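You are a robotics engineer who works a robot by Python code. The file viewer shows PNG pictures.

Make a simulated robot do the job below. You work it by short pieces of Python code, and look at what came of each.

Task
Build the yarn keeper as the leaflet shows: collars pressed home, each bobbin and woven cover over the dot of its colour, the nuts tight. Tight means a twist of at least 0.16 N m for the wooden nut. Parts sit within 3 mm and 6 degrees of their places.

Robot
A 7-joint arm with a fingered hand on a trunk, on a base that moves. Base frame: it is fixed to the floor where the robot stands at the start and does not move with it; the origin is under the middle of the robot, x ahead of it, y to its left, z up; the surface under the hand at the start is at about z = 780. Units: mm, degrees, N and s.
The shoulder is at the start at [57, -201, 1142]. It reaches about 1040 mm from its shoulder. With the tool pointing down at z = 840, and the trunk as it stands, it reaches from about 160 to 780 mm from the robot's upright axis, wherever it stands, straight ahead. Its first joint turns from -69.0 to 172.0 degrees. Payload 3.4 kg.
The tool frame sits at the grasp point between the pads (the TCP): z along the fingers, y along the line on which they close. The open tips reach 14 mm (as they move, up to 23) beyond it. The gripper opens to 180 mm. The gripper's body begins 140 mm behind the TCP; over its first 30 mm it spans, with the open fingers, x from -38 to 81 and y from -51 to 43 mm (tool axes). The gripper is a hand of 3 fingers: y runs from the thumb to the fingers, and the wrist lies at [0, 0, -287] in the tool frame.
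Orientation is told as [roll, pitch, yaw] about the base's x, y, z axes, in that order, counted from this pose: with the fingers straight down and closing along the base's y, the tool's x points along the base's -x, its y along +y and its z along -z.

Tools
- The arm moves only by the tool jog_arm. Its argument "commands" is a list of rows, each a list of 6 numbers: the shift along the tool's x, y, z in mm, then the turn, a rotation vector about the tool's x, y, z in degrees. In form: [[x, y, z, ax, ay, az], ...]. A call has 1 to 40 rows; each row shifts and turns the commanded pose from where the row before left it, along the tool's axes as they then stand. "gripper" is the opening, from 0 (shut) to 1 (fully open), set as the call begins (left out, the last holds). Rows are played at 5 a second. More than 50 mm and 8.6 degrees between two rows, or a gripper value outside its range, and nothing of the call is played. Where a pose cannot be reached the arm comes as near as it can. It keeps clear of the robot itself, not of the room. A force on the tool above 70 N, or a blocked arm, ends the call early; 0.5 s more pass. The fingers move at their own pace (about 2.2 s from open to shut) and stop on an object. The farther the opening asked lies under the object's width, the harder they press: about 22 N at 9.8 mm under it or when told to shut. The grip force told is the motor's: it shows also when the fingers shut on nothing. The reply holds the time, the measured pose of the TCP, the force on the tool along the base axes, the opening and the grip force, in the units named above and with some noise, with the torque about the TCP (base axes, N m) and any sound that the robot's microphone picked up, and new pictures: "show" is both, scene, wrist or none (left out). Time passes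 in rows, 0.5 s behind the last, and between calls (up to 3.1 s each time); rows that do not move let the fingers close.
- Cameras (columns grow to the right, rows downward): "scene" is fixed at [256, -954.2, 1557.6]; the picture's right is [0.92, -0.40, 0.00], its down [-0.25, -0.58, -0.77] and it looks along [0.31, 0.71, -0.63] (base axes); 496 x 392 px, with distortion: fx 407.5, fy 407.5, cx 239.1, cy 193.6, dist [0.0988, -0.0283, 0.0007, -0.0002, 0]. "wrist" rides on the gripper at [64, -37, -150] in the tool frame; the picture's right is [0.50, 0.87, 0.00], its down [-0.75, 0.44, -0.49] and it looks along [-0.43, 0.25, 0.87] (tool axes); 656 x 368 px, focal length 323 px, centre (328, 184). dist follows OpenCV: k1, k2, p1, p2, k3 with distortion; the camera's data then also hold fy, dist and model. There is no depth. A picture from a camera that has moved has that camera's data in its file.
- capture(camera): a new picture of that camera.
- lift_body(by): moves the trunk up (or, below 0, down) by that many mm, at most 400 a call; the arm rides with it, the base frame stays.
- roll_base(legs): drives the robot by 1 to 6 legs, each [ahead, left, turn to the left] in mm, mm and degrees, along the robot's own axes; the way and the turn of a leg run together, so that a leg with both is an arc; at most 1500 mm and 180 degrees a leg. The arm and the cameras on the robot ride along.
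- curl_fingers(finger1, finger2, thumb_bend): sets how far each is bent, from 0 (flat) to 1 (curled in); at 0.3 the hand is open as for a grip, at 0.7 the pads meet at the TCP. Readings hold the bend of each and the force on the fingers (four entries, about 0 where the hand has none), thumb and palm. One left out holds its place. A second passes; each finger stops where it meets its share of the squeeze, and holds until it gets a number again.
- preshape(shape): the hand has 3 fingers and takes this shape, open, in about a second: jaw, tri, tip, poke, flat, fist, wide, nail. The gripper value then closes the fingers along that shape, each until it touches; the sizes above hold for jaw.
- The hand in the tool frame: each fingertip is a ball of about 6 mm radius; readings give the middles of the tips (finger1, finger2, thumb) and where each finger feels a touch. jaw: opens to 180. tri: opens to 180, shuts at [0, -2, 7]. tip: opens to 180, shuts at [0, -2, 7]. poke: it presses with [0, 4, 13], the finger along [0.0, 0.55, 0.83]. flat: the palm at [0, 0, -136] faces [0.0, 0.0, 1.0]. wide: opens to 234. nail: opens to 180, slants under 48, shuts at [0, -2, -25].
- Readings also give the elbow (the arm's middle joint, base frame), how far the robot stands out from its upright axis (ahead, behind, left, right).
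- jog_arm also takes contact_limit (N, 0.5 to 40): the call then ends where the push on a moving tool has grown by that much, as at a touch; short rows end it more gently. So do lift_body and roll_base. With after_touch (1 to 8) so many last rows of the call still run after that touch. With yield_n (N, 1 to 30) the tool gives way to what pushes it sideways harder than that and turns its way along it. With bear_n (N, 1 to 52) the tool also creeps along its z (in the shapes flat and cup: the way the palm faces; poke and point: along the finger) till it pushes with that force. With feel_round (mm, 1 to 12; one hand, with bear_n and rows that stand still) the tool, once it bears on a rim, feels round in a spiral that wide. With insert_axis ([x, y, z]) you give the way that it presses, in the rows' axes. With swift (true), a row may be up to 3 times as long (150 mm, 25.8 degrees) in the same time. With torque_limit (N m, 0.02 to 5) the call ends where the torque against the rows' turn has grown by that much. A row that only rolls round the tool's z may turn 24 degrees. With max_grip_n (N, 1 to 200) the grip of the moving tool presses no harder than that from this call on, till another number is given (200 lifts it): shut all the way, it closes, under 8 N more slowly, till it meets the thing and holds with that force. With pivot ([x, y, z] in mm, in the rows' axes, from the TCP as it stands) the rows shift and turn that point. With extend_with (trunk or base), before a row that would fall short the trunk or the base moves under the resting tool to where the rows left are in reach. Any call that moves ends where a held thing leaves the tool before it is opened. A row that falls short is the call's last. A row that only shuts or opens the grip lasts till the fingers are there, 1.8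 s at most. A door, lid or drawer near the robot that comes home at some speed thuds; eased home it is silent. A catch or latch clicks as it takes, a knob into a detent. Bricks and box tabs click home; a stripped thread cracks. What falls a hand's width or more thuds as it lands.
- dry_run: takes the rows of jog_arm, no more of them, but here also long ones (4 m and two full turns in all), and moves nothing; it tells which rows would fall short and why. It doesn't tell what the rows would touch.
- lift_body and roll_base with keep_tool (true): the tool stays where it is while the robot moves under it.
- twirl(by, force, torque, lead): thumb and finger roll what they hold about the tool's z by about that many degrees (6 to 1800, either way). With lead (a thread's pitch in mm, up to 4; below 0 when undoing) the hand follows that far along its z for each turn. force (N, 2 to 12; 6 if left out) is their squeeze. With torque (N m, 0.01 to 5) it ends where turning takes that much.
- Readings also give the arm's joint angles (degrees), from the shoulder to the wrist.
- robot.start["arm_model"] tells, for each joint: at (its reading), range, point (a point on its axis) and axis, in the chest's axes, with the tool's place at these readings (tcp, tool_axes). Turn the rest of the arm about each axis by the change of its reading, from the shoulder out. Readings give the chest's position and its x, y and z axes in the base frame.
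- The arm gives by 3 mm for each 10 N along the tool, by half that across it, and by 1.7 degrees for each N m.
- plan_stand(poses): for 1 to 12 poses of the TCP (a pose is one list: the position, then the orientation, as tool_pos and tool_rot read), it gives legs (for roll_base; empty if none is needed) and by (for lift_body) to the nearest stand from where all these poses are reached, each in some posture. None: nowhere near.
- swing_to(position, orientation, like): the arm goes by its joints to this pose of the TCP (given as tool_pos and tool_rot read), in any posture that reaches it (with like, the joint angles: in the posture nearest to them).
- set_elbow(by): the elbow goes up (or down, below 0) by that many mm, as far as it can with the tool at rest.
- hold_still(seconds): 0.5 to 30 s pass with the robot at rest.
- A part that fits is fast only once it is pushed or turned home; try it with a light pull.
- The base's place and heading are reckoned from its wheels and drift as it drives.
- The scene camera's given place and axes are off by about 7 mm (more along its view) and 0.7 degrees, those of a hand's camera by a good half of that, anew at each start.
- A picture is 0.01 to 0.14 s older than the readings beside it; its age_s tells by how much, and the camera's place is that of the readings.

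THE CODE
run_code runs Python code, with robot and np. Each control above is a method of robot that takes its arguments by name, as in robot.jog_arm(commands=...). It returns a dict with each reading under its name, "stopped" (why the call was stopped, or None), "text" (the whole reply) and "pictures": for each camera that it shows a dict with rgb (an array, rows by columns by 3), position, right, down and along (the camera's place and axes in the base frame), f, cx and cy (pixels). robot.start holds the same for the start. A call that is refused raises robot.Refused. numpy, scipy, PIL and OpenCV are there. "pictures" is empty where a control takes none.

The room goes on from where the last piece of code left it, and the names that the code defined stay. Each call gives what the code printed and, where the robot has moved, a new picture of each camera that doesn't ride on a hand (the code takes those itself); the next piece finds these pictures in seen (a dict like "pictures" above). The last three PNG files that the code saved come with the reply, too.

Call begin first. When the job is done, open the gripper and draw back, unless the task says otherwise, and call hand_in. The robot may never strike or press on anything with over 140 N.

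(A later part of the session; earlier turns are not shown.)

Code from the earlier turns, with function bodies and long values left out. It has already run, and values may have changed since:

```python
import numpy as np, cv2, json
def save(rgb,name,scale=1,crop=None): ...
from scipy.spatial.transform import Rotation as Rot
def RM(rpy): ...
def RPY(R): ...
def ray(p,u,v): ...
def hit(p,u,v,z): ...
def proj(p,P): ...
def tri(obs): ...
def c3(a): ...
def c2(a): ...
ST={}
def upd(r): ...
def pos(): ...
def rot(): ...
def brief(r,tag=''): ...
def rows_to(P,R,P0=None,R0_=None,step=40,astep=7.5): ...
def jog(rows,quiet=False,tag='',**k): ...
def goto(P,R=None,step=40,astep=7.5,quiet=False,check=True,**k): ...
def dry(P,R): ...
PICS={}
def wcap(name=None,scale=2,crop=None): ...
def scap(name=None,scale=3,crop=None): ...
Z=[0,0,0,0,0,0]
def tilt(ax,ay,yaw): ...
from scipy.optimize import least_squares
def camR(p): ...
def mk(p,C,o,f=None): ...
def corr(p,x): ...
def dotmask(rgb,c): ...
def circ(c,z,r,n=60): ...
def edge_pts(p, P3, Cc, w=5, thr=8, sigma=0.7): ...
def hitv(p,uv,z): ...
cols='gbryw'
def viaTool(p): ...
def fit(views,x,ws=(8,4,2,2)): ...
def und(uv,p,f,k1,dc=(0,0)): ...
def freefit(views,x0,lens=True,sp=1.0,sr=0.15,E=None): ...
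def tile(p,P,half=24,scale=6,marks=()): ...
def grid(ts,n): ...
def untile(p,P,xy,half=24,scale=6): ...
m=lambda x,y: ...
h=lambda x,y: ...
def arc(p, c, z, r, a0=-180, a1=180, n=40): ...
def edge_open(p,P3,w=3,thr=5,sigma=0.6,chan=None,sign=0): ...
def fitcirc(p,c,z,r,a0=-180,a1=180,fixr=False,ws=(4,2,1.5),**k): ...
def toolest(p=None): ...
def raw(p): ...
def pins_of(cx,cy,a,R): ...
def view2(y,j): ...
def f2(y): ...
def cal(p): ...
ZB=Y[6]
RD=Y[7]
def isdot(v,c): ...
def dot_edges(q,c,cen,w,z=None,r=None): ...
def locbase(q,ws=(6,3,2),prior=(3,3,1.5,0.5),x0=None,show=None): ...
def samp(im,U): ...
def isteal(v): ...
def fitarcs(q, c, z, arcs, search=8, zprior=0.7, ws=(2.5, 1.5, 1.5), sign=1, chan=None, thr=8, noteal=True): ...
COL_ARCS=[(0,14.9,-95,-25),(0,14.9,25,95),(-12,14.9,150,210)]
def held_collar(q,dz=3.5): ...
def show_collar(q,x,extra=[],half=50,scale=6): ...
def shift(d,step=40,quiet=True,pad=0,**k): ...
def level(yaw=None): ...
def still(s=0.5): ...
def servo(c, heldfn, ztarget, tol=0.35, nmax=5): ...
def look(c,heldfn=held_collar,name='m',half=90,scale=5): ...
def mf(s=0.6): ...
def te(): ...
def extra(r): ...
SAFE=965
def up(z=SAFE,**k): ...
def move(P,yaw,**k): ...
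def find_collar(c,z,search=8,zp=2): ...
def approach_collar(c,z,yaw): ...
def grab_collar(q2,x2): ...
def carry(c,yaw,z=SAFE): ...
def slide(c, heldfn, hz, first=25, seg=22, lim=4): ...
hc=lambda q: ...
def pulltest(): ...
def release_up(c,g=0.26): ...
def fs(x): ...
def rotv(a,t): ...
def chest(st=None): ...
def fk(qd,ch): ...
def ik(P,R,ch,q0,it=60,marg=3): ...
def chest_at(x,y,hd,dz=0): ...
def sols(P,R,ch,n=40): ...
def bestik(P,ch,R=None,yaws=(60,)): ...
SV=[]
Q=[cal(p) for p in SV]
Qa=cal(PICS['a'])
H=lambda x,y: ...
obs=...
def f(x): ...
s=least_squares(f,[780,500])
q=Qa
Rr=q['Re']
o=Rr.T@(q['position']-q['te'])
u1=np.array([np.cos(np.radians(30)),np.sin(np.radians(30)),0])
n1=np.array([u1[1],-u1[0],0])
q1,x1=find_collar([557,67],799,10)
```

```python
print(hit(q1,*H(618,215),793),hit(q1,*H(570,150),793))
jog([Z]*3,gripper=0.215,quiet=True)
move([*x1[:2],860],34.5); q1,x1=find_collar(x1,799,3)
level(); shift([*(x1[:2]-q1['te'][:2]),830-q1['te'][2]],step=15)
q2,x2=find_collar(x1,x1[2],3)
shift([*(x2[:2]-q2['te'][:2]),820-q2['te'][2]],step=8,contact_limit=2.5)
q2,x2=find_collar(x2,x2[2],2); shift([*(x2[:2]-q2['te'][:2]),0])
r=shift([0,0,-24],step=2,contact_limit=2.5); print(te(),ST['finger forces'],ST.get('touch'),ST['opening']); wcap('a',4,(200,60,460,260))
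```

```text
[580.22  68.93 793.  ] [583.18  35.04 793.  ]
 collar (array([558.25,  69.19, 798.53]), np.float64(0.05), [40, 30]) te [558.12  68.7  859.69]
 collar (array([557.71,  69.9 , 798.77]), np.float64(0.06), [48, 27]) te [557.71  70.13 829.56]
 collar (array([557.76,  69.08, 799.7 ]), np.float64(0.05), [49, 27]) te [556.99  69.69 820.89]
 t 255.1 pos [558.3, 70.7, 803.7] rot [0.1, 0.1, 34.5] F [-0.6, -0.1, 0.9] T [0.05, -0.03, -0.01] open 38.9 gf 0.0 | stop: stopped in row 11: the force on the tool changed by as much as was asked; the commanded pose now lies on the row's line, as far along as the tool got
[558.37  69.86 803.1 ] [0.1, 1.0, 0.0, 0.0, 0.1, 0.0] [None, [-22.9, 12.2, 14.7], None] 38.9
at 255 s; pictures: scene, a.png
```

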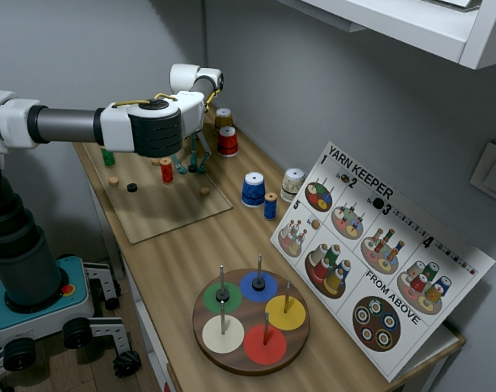

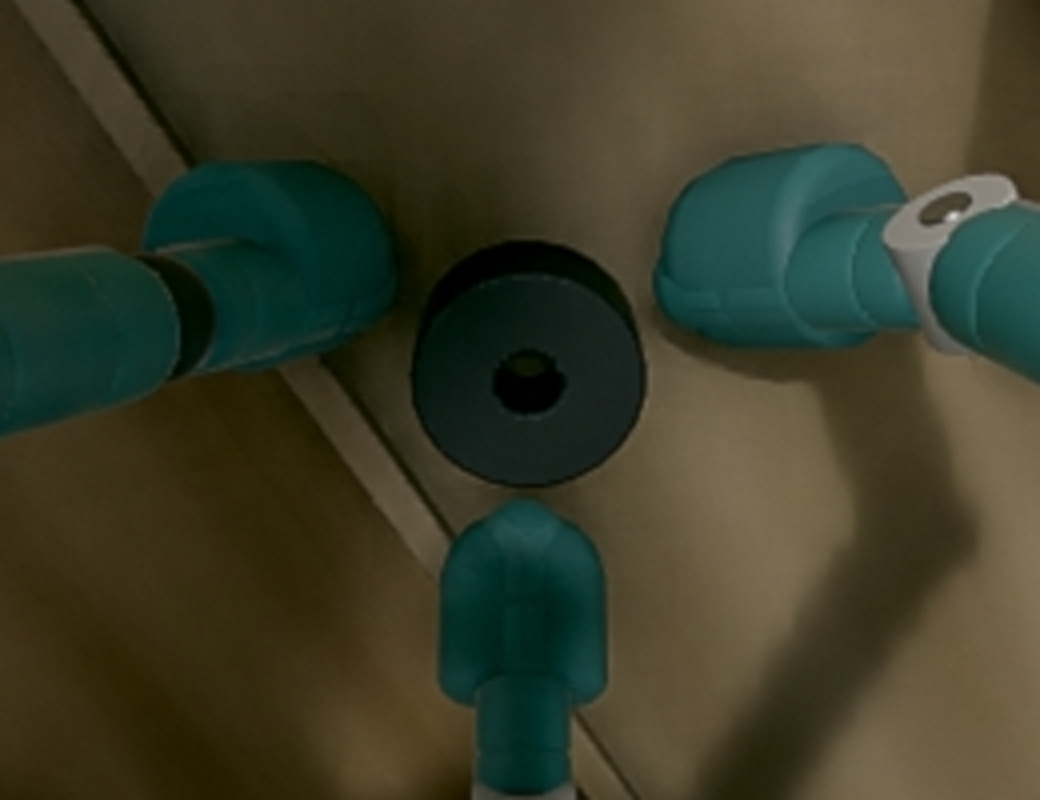

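```python
def close_collar():
    shift([0,0,1.5]); t1=te()
    r=jog([Z]*6,gripper=0,max_grip_n=14,quiet=True); print(ST['finger forces'],t1,extra(r))
    r=jog([[0,0,-8,0,0,0]]*3+[[0,0,-25,0,0,0]]*2,quiet=True); still()
    q=cal(wcap()); a=held_collar(q,4); print(' held',a[0]-q['te'],a[1:],ST['opening'],ST['finger forces']); save(show_collar(q,a[0]),'g.png')
    return a
close_collar(); up(); move([480,-250,SAFE],30); print(ST['joint angles'])
carry('y',8.5); print(ST['joint angles']); still()
q=cal(wcap()); pc,x,n,res=locbase(q,ws=(12,8,4,2),prior=(10,10,3,2)); print(pc,x,n,res)
save(tile(q,q['te']+[0,0,-100],170,4,[(circ(pc[c],ZB+x[2],RD,40),(255,0,255)) for c in cols]),'m.png')
```

```text
[12.6, 11.8, 0.1, 0.0, 14.3, 0.0] [558.46  69.77 803.22] []
 held [-0.32 -0.43 -3.36] (np.float64(0.06), [15, 16, 15]) 26.5 [12.6, 13.0, 0.0, 0.0, 15.5, 0.1]
[109.1, 75.3, -89.7, 99.5, -85.2, 102.1, 84.3]
[108.7, 66.7, -87.7, 42.4, -97.0, 102.1, 56.6]
{'g': array([ 454.16, -433.03]), 'b': array([ 540.71, -438.38]), 'r': array([ 489.19, -568.89]), 'y': array([ 562.36, -522.35]), 'w': array([ 422.32, -513.69])} [-1.49  0.52  0.15 -0.16] {'g': 56, 'b': 45, 'r': 27, 'y': 56, 'w': 10} 0.12
at 267 s; pictures: scene, g.png, m.png
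```

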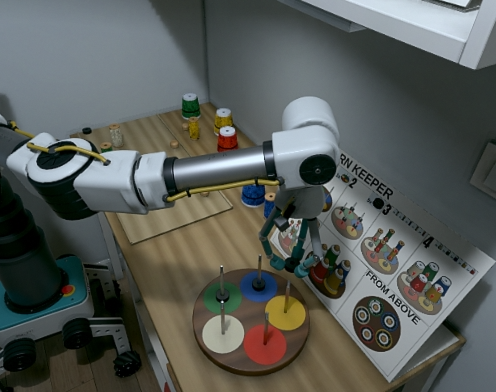

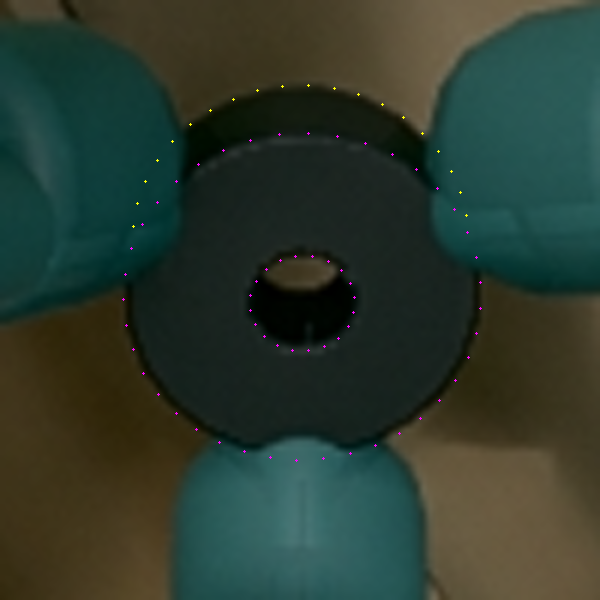

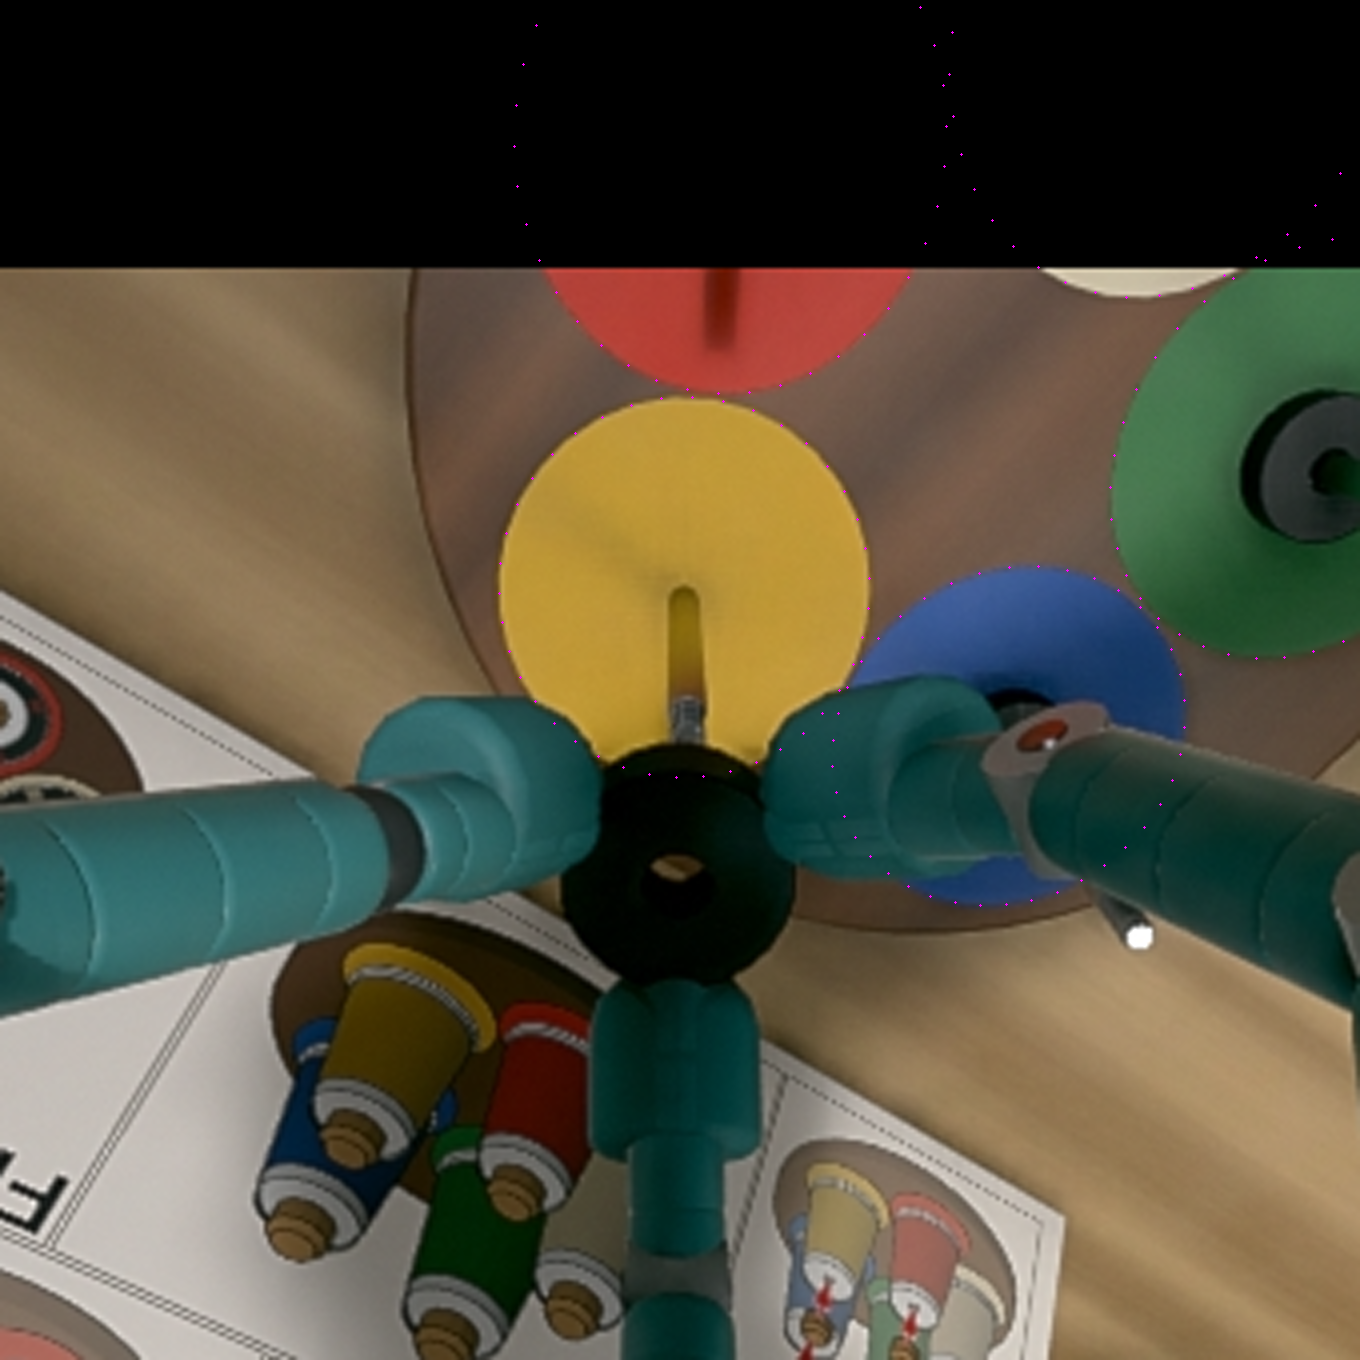

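```python
def place_collar(c):
    q,a,pc,d=servo(c,lambda q:held_collar(q,3.6),17,tol=0.45)
    off=a[0]-q['te']
    if np.linalg.norm(d[:2])>0.9: print('not centred'); return False
    hc=lambda q:fitarcs(q,q['te']+off,q['te'][2]+off[2],COL_ARCS,search=1.6,zprior=0.3)
    if not slide(c,hc,17): return False
    r=shift([0,0,-13],step=1,contact_limit=8); print(mf(),te(),ST['finger forces'],extra(r))
    return 'snap' in r['text']
ok=place_collar('y'); print(ok)
if ok and pulltest(): release_up('y')
```

```text
servo [ -2.2    0.61 -36.41] | base [-1.48  0.5   0.19 -0.17] 192 0.12 | held [ 0.43 -1.43 -4.6 ] (np.float64(0.06), [16, 17, 15]) te [ 564.12 -521.56  965.58] 27.1
 servo [ 0.79 -1.07 -0.34] | base [-2.37 -0.6  -0.79 -0.2 ] 198 0.12 | held [ 0.4  -1.37 -4.45] (np.float64(0.05), [16, 16, 15]) te [ 560.26 -521.07  928.39] 27.1
 servo [-0.84  0.48 -0.76] | base [-1.48  0.24  0.55 -0.1 ] 192 0.13 | held [ 0.75 -1.58 -4.49] (np.float64(0.05), [16, 17, 15]) te [ 562.49 -521.44  930.19] 27.1
 servo [ 0.19  0.29 -0.15] | base [-2.66  0.09  0.53 -0.16] 194 0.1 | held [ 0.78 -1.9  -4.26] (np.float64(0.06), [15, 17, 15]) te [ 560.22 -521.16  929.34] 27.5
 look: pin-held [-0.23  0.14] held z over base 96.2239872261465 | base [-1.82 -0.65  0.08 -0.14] 186 0.11 | held [ 0.73 -1.8  -4.31] (np.float64(0.06), [16, 16, 15]) te [ 561.54 -521.83  904.94] 27.3
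 F [0.25 0.19 0.  ] []
 look: pin-held [-0.28  0.13] held z over base 73.94754972945901 | base [-1.37 -0.31 -0.54 -0.12] 193 0.13 | held [ 0.95 -1.59 -4.27] (np.float64(0.04), [16, 17, 15]) te [ 561.82 -521.66  882.  ] 27.2
 F [1.36 1.41 0.45] []
 look: pin-held [-1.03 -0.44] held z over base 50.37561803842879 | base [-1.9   0.72 -0.14 -0.13] 181 0.1 | held [ 0.89 -1.57 -5.15] (np.float64(0.06), [16, 17, 15]) te [ 562.09 -520.1   859.71] 26.8
 F [ 0.03 -0.26  0.06] []
 look: pin-held [-1.22 -0.29] held z over base 28.685667151182 | base [-0.67  0.09 -0.16 -0.12] 171 0.1 | held [ 0.88 -1.63 -4.83] (np.float64(0.07), [16, 17, 13]) te [ 563.54 -520.8   837.67] 26.8
 F [-0.12 -0.39  0.03] []
 look: pin-held [-0.18 -0.21] held z over base 16.965878640877634 | base [-0.96  0.02 -0.41 -0.13] 162 0.11 | held [ 0.3  -1.49 -4.29] (np.float64(0.07), [16, 17, 6]) te [ 562.78 -521.11  825.18] 26.9
 F [-0.03  0.11 -0.11] []
 t 286.8 pos [562.7, -520.0, 819.6] rot [0.5, -0.3, 8.3] F [-0.8, 1.9, 3.2] T [0.01, -0.01, -0.01] open 27.4 gf 13.8 | stop: stopped in row 13: the force on the tool changed by as much as was asked; the commanded pose now lies on the row's line, as far along as the tool got
[-1.5   1.51  2.88] [ 562.78 -520.52  819.44] [12.0, 12.4, 0.0, 0.1, 16.3, 0.1] ['heard: snap', "stopped in row 13: the force on the tool changed by as much as was asked; the commanded pose now lies on the row's line, as far along as the tool got"]
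True
 pull 3 [ 2.09  2.23 -2.29] [ 562.34 -520.75  819.91]
 released [] [ 564.5 -521.1  965.5]
at 296 s; pictures: scene, m.png
```

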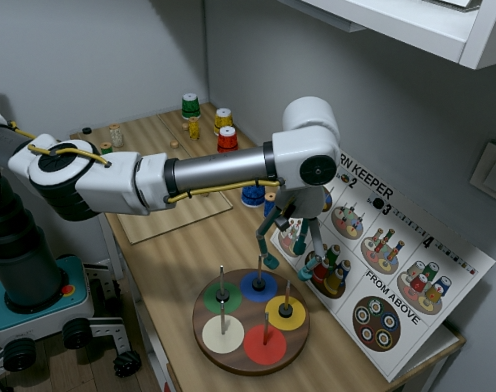

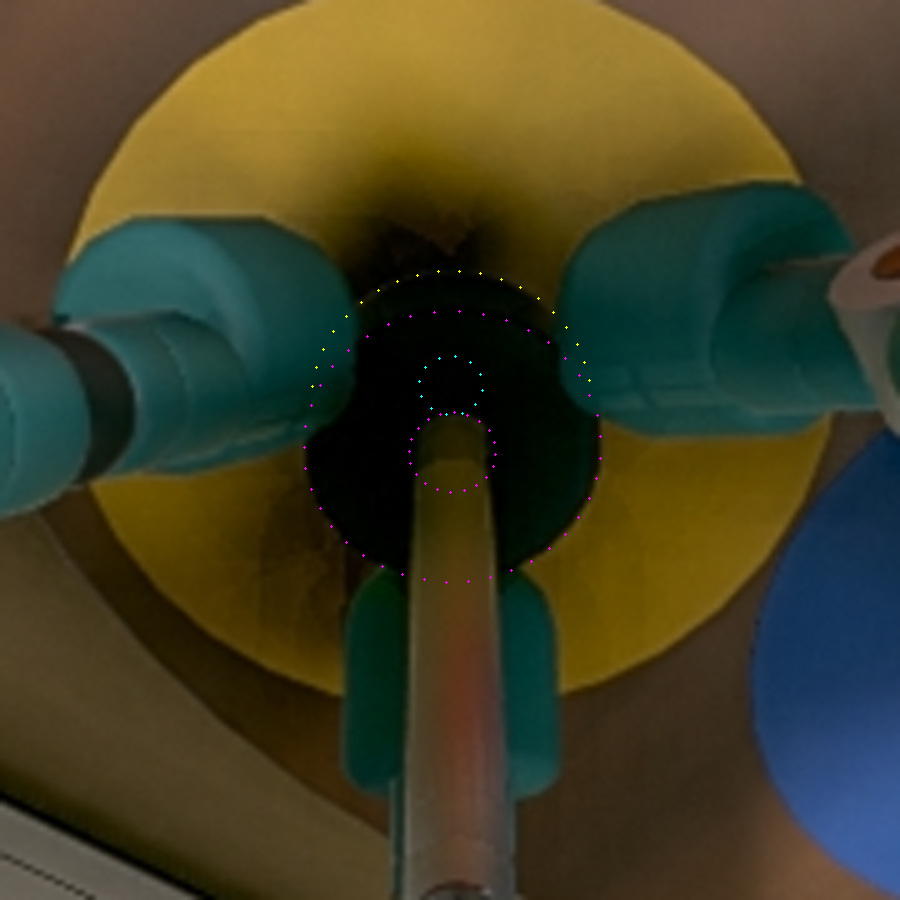

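```python
def fetch_collar(c,z,yaw,g=0.24):
    move([*c,SAFE],yaw,gripper=g); move([*c,880],yaw,step=25)
    q1,x1=find_collar(c,z,10)
    level(); shift([*(x1[:2]-q1['te'][:2]),z+28-q1['te'][2]],step=15)
    q2,x2=find_collar(x1,z,3,zp=1)
    save(grid([show_collar(q1,x1),show_collar(q2,x2)],2),'m.png')
    if np.linalg.norm(x2[:2]-x1[:2])>2.5: print('moved?'); return False
    shift([*(x2[:2]-q2['te'][:2]),0])
    r=shift([0,0,z-2-q2['te'][2]],step=2.5,contact_limit=2.5); t=te(); print(' touch',t,ST['finger forces'],ST.get('touch'))
    if abs(t[2]-z-4)>2.5: return False
    close_collar(); return True
move([450,-250,SAFE],45)
ok=fetch_collar([364,47],799,45); print(ok,ST['joint angles'])
```

```text
collar (array([360.73,  49.01, 798.33]), np.float64(0.05), [50, 30]) te [363.71  46.82 879.87]
 collar (array([360.18,  48.41, 799.04]), np.float64(0.05), [50, 30]) te [360.99  48.93 827.86]
 t 309.5 pos [360.6, 49.1, 803.1] rot [0.2, 0.0, 45.1] F [0.5, 0.2, 0.4] T [0.01, -0.04, -0.01] open 43.1 gf 0.1 | stop: stopped in row 12: the force on the tool changed by as much as was asked; the commanded pose now lies on the row's line, as far along as the tool got
 touch [361.45  48.65 803.24] [0.0, 0.4, 0.0, 0.1, 0.0, 0.1] [[13.3, 4.7, 6.2], [-13.0, 4.7, 7.4], [0.7, -16.2, 6.4]]
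[14.3, 11.8, 0.1, 0.0, 13.1, 0.1] [360.07  49.56 803.77] []
 held [-2.23  1.42 -3.9 ] (np.float64(0.08), [15, 17, 15]) 25.1 [14.4, 12.4, 0.1, 0.0, 12.1, 0.0]
True [93.2, 44.3, -81.6, 128.0, -88.6, 96.3, 128.4]
at 314 s; pictures: scene, m.png, g.png
```

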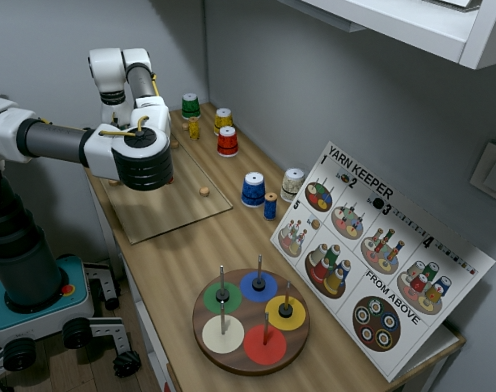

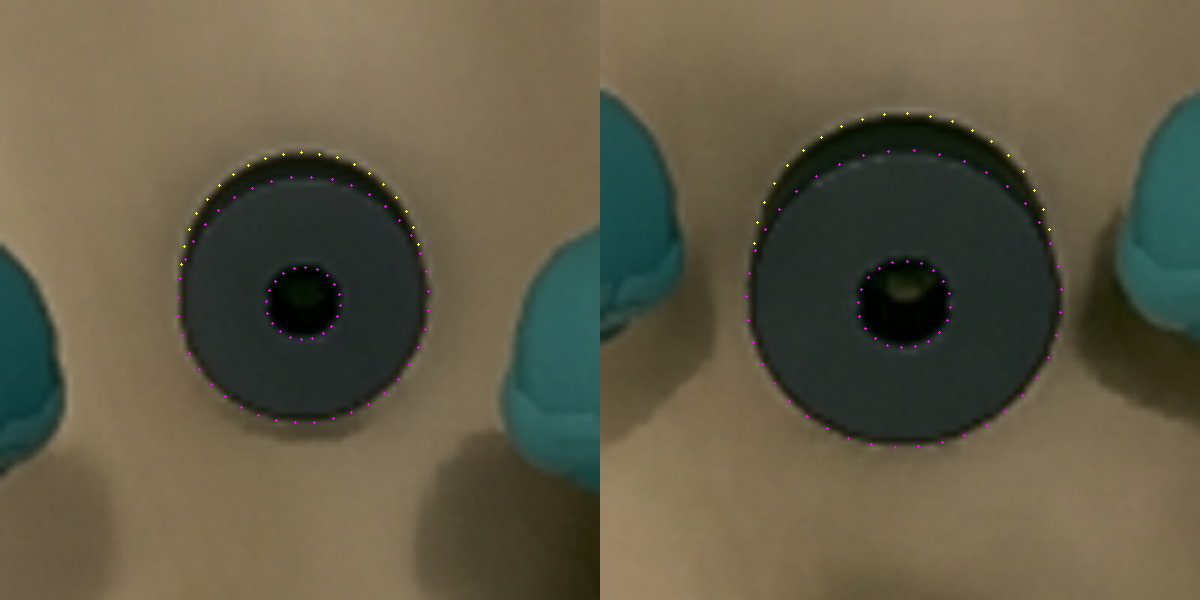

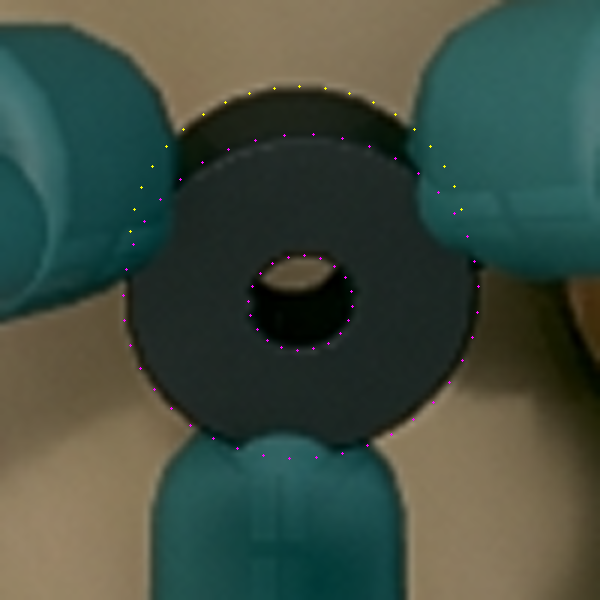

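```python
up(); move([500,-250,SAFE],50); carry('r',56.5); print(ST['joint angles'])
ok=place_collar('r'); print(ok)
if ok and pulltest(): release_up('r')
print(ST['joint angles'])
```

```text
[100.4, 76.8, -71.9, 49.9, -104.2, 106.6, 4.5]
 servo [  1.13  -2.99 -34.07] | base [-1.34 -0.41  0.41 -0.17] 213 0.12 | held [-2.13  1.48 -4.62] (np.float64(0.05), [14, 17, 15]) te [ 490.34 -568.31  963.5 ] 24.6
 servo [-0.18  0.19 -1.  ] | base [-1.4  -1.09  0.08 -0.14] 197 0.13 | held [-2.16  1.54 -4.56] (np.float64(0.05), [14, 17, 15]) te [ 491.65 -572.23  930.03] 24.8
 look: pin-held [-0.8  -0.26] held z over base 96.59883672015907 | base [-1.75 -1.01 -0.2  -0.24] 196 0.11 | held [-2.32  1.78 -4.55] (np.float64(0.05), [14, 15, 15]) te [ 491.96 -571.94  905.27] 24.9
 F [-0.79  0.79  0.91] []
 look: pin-held [-0.56 -0.42] held z over base 74.5322981754662 | base [-2.29  0.28 -0.06 -0.25] 216 0.11 | held [-2.41  2.11 -4.65] (np.float64(0.06), [14, 17, 15]) te [ 491.24 -570.81  883.44] 24.3
 F [-1.34  2.22  0.73] []
 look: pin-held [-0.37 -1.4 ] held z over base 52.496705365974556 | base [-2.13 -0.14  0.71 -0.19] 226 0.12 | held [-2.15  1.81 -4.76] (np.float64(0.07), [14, 17, 15]) te [ 491.03 -569.96  862.29] 24.3
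 F [ 0.15  0.13 -0.12] []
 look: pin-held [ 0.36 -1.46] held z over base 30.800362215877477 | base [-1.2  -1.   -0.83 -0.26] 242 0.1 | held [-1.88  1.65 -4.74] (np.float64(0.07), [14, 17, 8]) te [ 490.87 -570.59  839.03] 25.1
 F [ 0.55 -0.73  0.08] []
 look: pin-held [ 0.16 -0.87] held z over base 17.08922690556286 | base [-1.67 -0.55  0.3  -0.25] 246 0.09 | held [-2.12  1.68 -4.51] (np.float64(0.05), [14, 17, 0]) te [ 490.86 -570.77  826.22] 24.8
 F [-0.07 -0.01  0.13] []
 t 339.9 pos [490.7, -570.4, 819.5] rot [0.2, 0.2, 56.4] F [-1.9, 1.1, 3.3] T [0.01, 0.03, 0.01] open 25.3 gf 14.4 | stop: stopped in row 13: the force on the tool changed by as much as was asked; the commanded pose now lies on the row's line, as far along as the tool got
[-0.75  0.81  2.67] [ 490.62 -570.09  819.23] [15.6, 12.1, 0.0, 0.1, 10.8, 0.0] ['heard: snap', "stopped in row 13: the force on the tool changed by as much as was asked; the commanded pose now lies on the row's line, as far along as the tool got"]
True
 pull 4 [-1.44  0.69 -2.38] [ 490.66 -570.71  819.55]
 released [] [ 490.  -567.2  964.9]
[98.3, 76.4, -68.1, 49.6, -105.9, 107.5, 4.2]
at 351 s; pictures: scene, m.png
```

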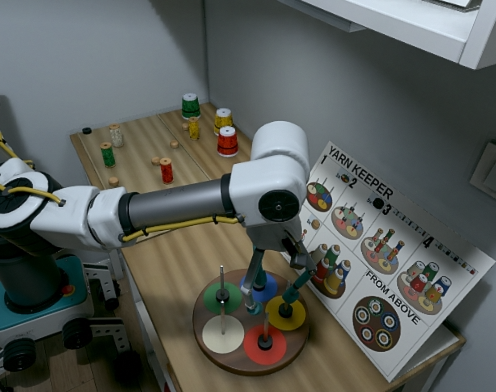

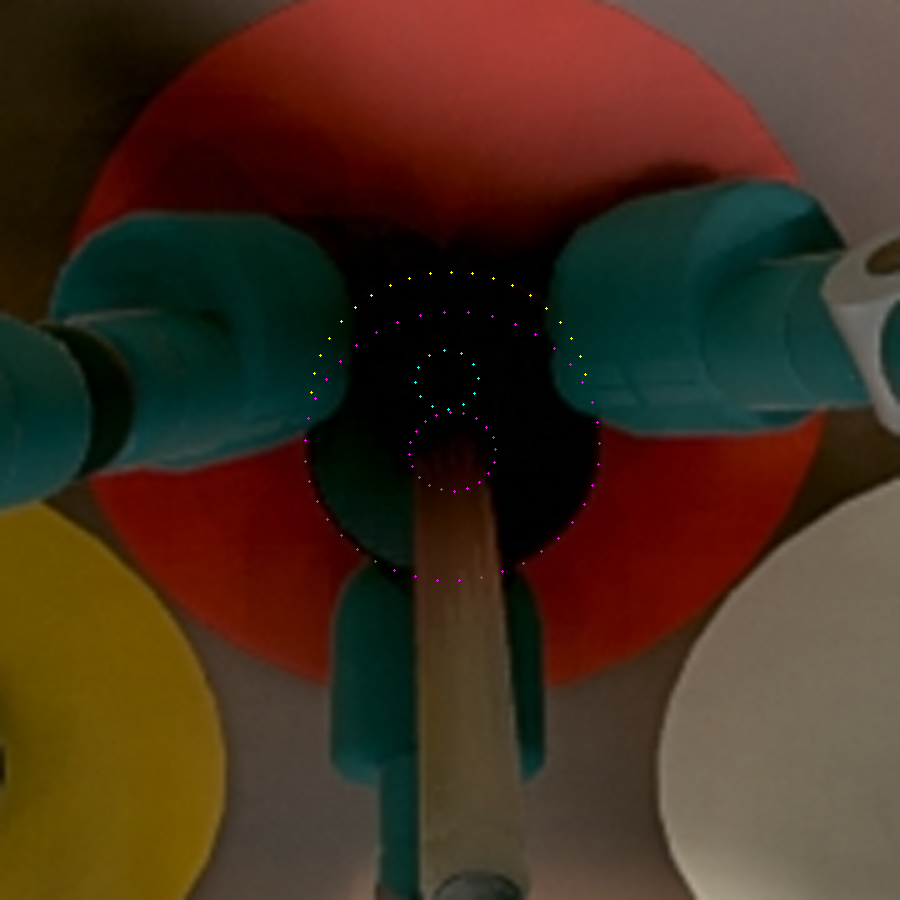

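```python
def lean(deg,toward,yaw):
    # the fingertips point by deg toward the heading 'toward'
    a=np.radians(toward); ax=np.array([np.sin(a),-np.cos(a),0])
    return Rot.from_rotvec(ax*deg,degrees=True).as_matrix()@RM([0,0,yaw])
def moveR(P,R,**k):
    t=dry(P,R)
    if not t.startswith('every'): raise RuntimeError(t)
    return goto(P,R,quiet=True,**k)
R5=lean(15,94.5,124.5); print(R5[:,2])
move([500,-250,SAFE],70); move([420,200,SAFE],100,gripper=0.0,max_grip_n=5); moveR([320,350,950],R5,step=25); moveR([298,405,880],R5,step=15,contact_limit=4)
print(pos(),ST['joint angles'],ST['stands out'],ST['fingertips'])
q1,x1=find_collar([291.6,434],799,6,zp=.7); wcap('a'); save(show_collar(q1,x1),'m.png')
```

```text
[-0.02  0.26 -0.97]
[298.3 404.4 878. ] [94.8, -4.5, -85.0, 103.0, -94.5, 81.4, 72.7] [509.0, 265.0, 285.0, 265.0] [[5.1, 2.9, 6.9], [-3.8, 3.1, 8.2], [-0.6, -5.7, 6.7]]
 collar (array([289.6 , 435.73, 798.9 ]), np.float64(0.07), [1, 30]) te [298.28 404.81 877.25]
at 364 s; pictures: scene, a.png, m.png
```

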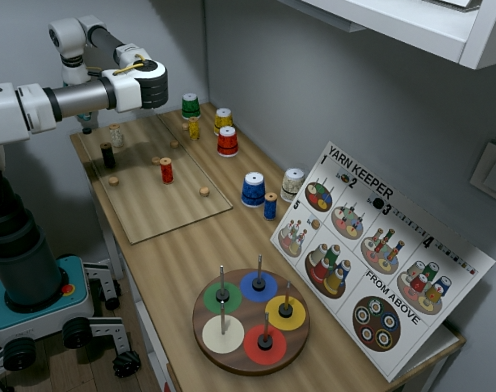

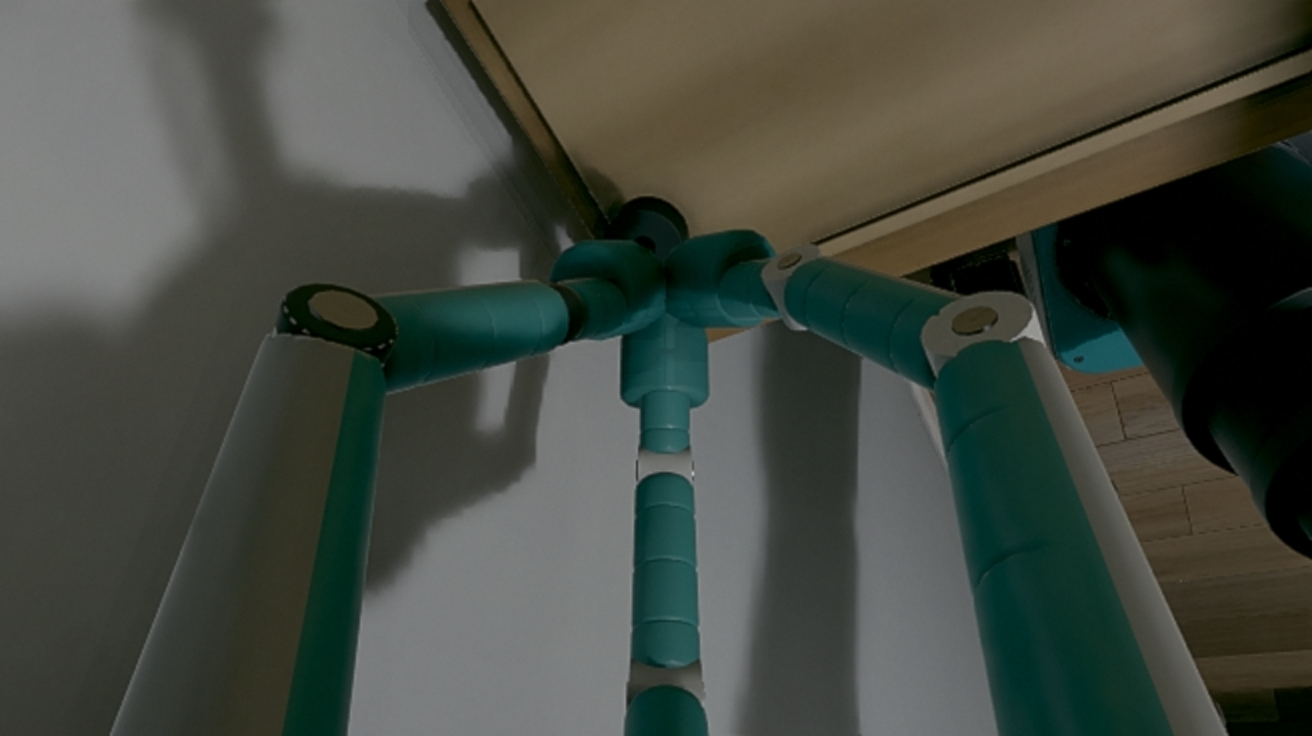

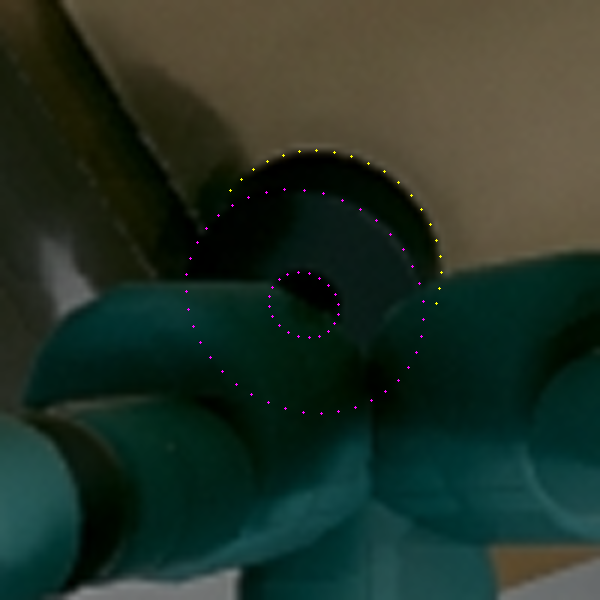

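```python
tipb=rot()@np.array([5.1,2.9,7.3]); tgt=np.array([289.8,435.3,799+7+8])-tipb; print(tipb,tgt)
r=shift(tgt-te(),step=8,contact_limit=3); print(te(),extra(r))
t=te(); shift([*(tgt[:2]-t[:2]),0])
r=shift([0,0,-14],step=1,contact_limit=2,quiet=False); print(te(),mf(),ST['finger forces'],r.get('touch'))
wcap('a')
```

```text
[ 0.33 -3.81 -8.55] [289.47 439.11 822.55]
[289.4  439.18 822.79] []
 t 369.7 pos [290.4, 438.8, 816.0] rot [-7.4, -12.7, 125.4] F [0.3, 0.0, 0.0] T [-0.01, -0.04, -0.01] open 0.0 gf 5.1 | stop: stopped in row 9: the force on the tool changed by as much as was asked; the commanded pose now lies on the row's line, as far along as the tool got
[290.52 438.57 815.83] [0.11 0.25 0.08] [0.0, 0.1, 0.1, 0.0, 0.1, 0.0] None
at 370 s; pictures: scene, a.png
```

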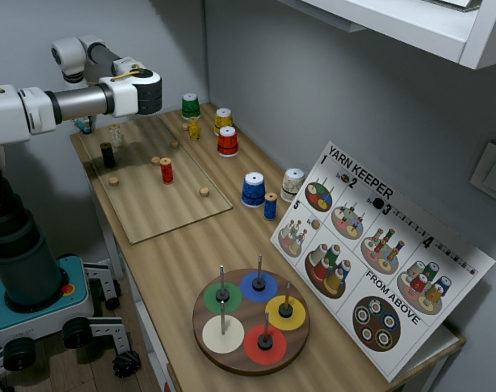

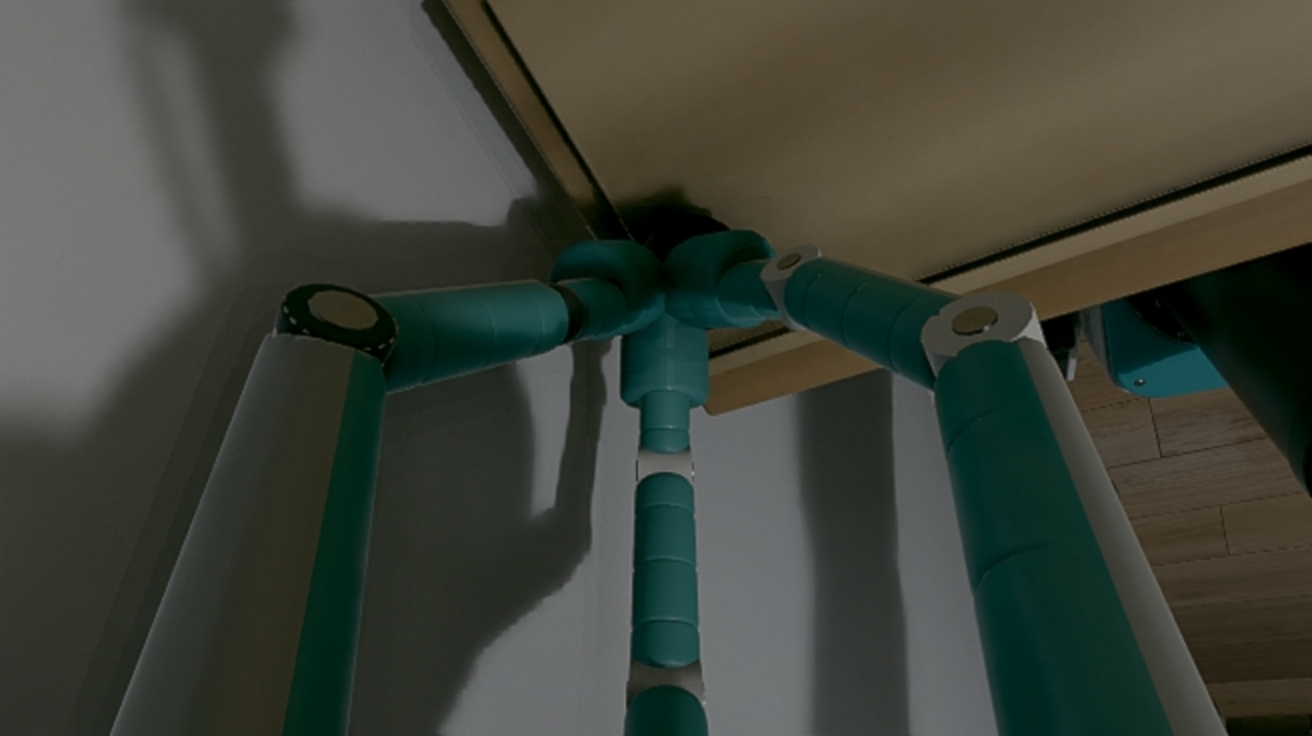

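```python
r=jog([Z]*5,bear_n=3); print(te(),ST['finger forces'],r.get('touch'))
r=shift([6,-14,0],step=2.5,bear_n=3,quiet=False); print(te(),ST['finger forces'],r.get('touch'),extra(r))
wcap('a',4,(200,0,460,220))
```

```text
t 371.5 pos [290.4, 440.4, 815.4] rot [-7.4, -12.7, 125.4] F [1.1, -1.1, 3.6] T [-0.02, -0.04, 0.01] open 0.0 gf 5.2 | stop: None
[290.44 439.68 815.32] [0.0, 0.1, 0.1, 0.0, 0.1, 0.1] None
 t 373.4 pos [295.7, 427.0, 814.9] rot [-7.5, -12.9, 125.4] F [0.9, 0.0, 5.5] T [0.0, 0.0, -0.01] open 0.0 gf 4.6 | stop: None
[295.82 426.68 814.76] [0.0, 0.1, 0.1, 0.0, 0.1, 0.0] None []
at 373 s; pictures: scene, a.png
```

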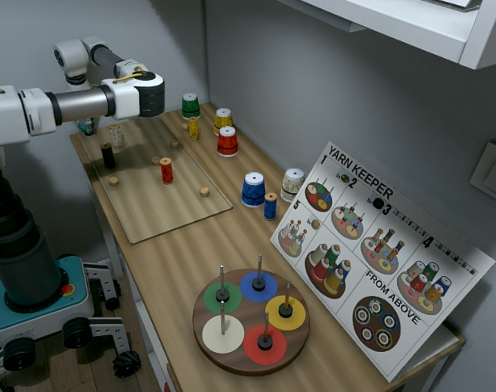

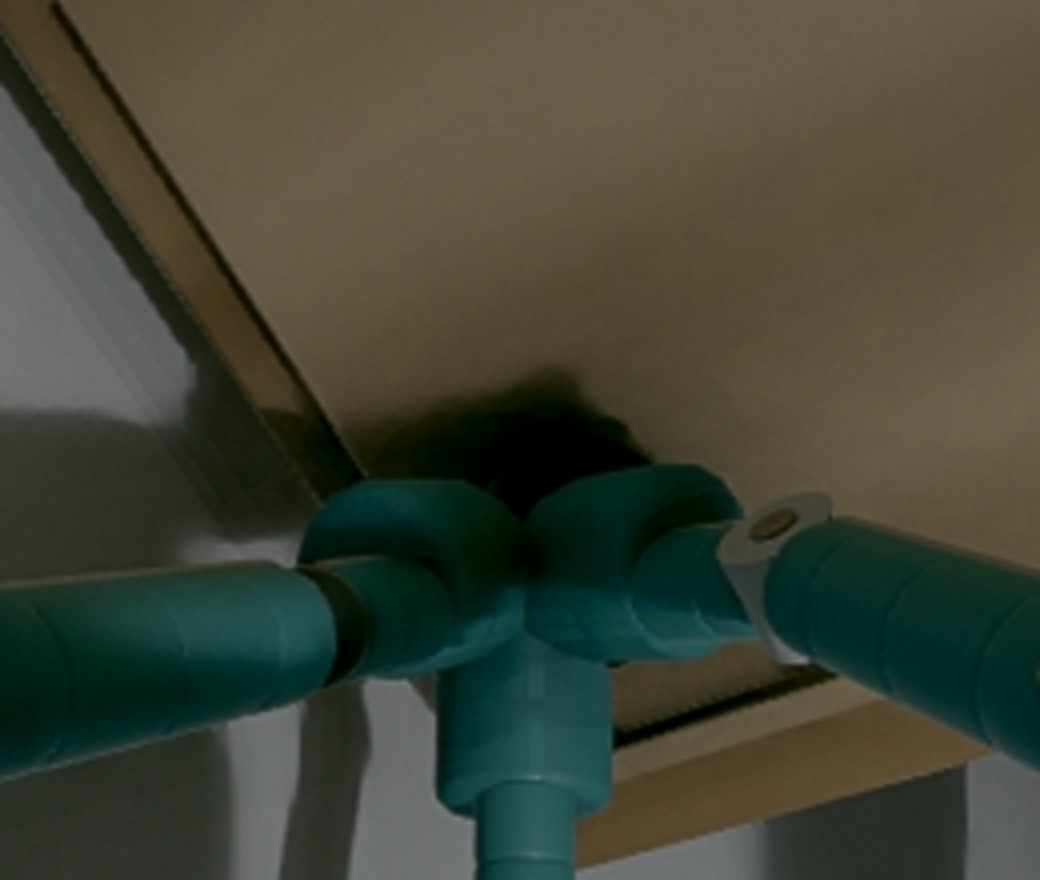

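```python
r=shift([14,-33,0],step=3,bear_n=3,quiet=False); print(te(),extra(r))
shift([0,0,15],step=5); shift([0,-8,45],step=15,gripper=0.24)
q1,x1=find_collar([309,390],799,10,zp=.7); wcap('a'); save(show_collar(q1,x1),'m.png')
```

```text
t 376.3 pos [309.3, 393.1, 813.2] rot [-7.5, -12.9, 125.5] F [-0.1, 1.5, 5.1] T [0.04, 0.01, -0.02] open 0.0 gf 5.1 | stop: None
[309.22 393.17 814.13] []
 collar (array([307.05, 390.12, 798.33]), np.float64(0.07), [45, 29]) te [308.44 383.59 872.2 ]
at 379 s; pictures: scene, a.png, m.png
```

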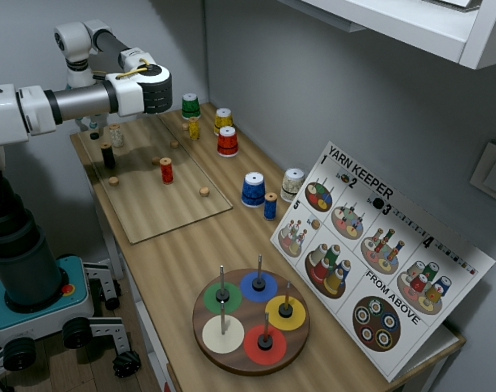

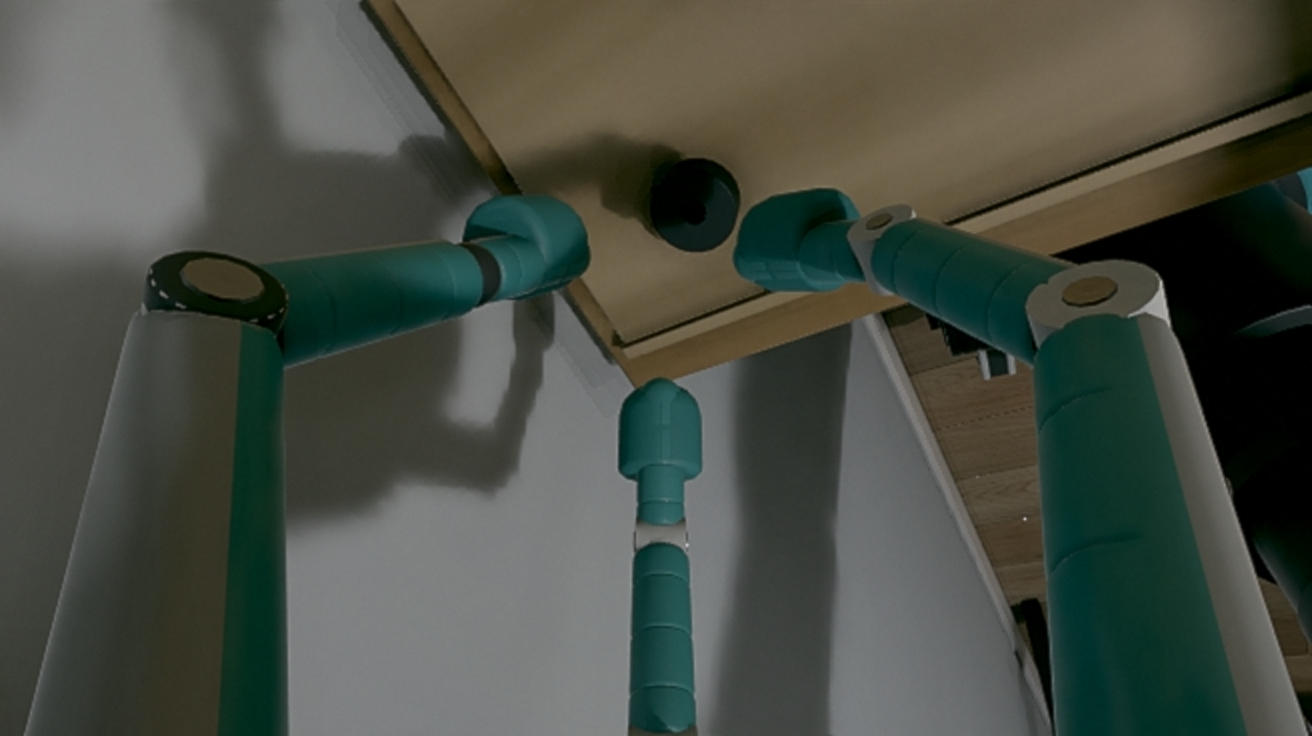

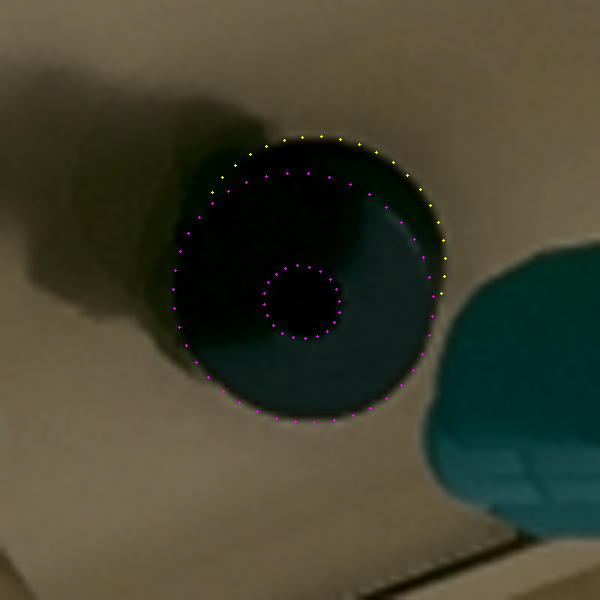

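```python
moveR([307,370,880],RM([0,0,118]),astep=3,contact_limit=5); print(pos(),ST['stands out'],ST['joint angles'])
wall_y=483; print('room at the collar',wall_y-(ST['robot x, y, heading'][1]+ST['stands out'][2])-20)
if wall_y-(ST['robot x, y, heading'][1]+ST['stands out'][2])-20>10:
    c=[307,390];z=799
    moveR([*c,870],RM([0,0,118]),step=8,contact_limit=4); q1,x1=find_collar(c,z,4)
    level(); shift([*(x1[:2]-q1['te'][:2]),z+28-q1['te'][2]],step=8,contact_limit=4)
    q2,x2=find_collar(x1,z,3,zp=1); shift([*(x2[:2]-q2['te'][:2]),0])
    r=shift([0,0,z-2-q2['te'][2]],step=2.5,contact_limit=2.5); t=te(); print(' touch',t,ST['finger forces'],r.get('touch'))
    wcap('a',4,(200,60,460,260))
    if abs(t[2]-z-4)<2.5: close_collar()
```

```text
[307.1 371.2 880.7] [501.0, 265.0, 282.0, 269.0] [99.5, -9.3, -87.5, 96.3, -87.7, 91.7, 77.4]
room at the collar 35.30000000000001
 collar (array([307.97, 390.33, 797.93]), np.float64(0.06), [41, 28]) te [306.92 389.99 868.85]
 collar (array([307.21, 390.75, 798.97]), np.float64(0.07), [40, 12]) te [307.6  391.39 828.13]
 t 389.5 pos [307.9, 390.7, 802.6] rot [0.3, 0.1, 117.7] F [-0.6, 0.4, -1.2] T [-0.01, -0.03, -0.01] open 42.3 gf 0.1 | stop: stopped in row 13: the force on the tool changed by as much as was asked; the commanded pose now lies on the row's line, as far along as the tool got
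 touch [308.61 390.35 803.14] [0.0, 0.0, 0.0, 0.1, 0.0, 0.1] None
[14.6, 11.8, 0.0, 0.1, 13.5, 0.1] [307.75 390.58 805.23] []
 held [-3.18 -0.88 -5.17] (np.float64(0.05), [13, 17, 15]) 23.8 [14.9, 12.2, 0.0, 0.0, 13.2, 0.0]
at 394 s; pictures: scene, a.png, g.png
```

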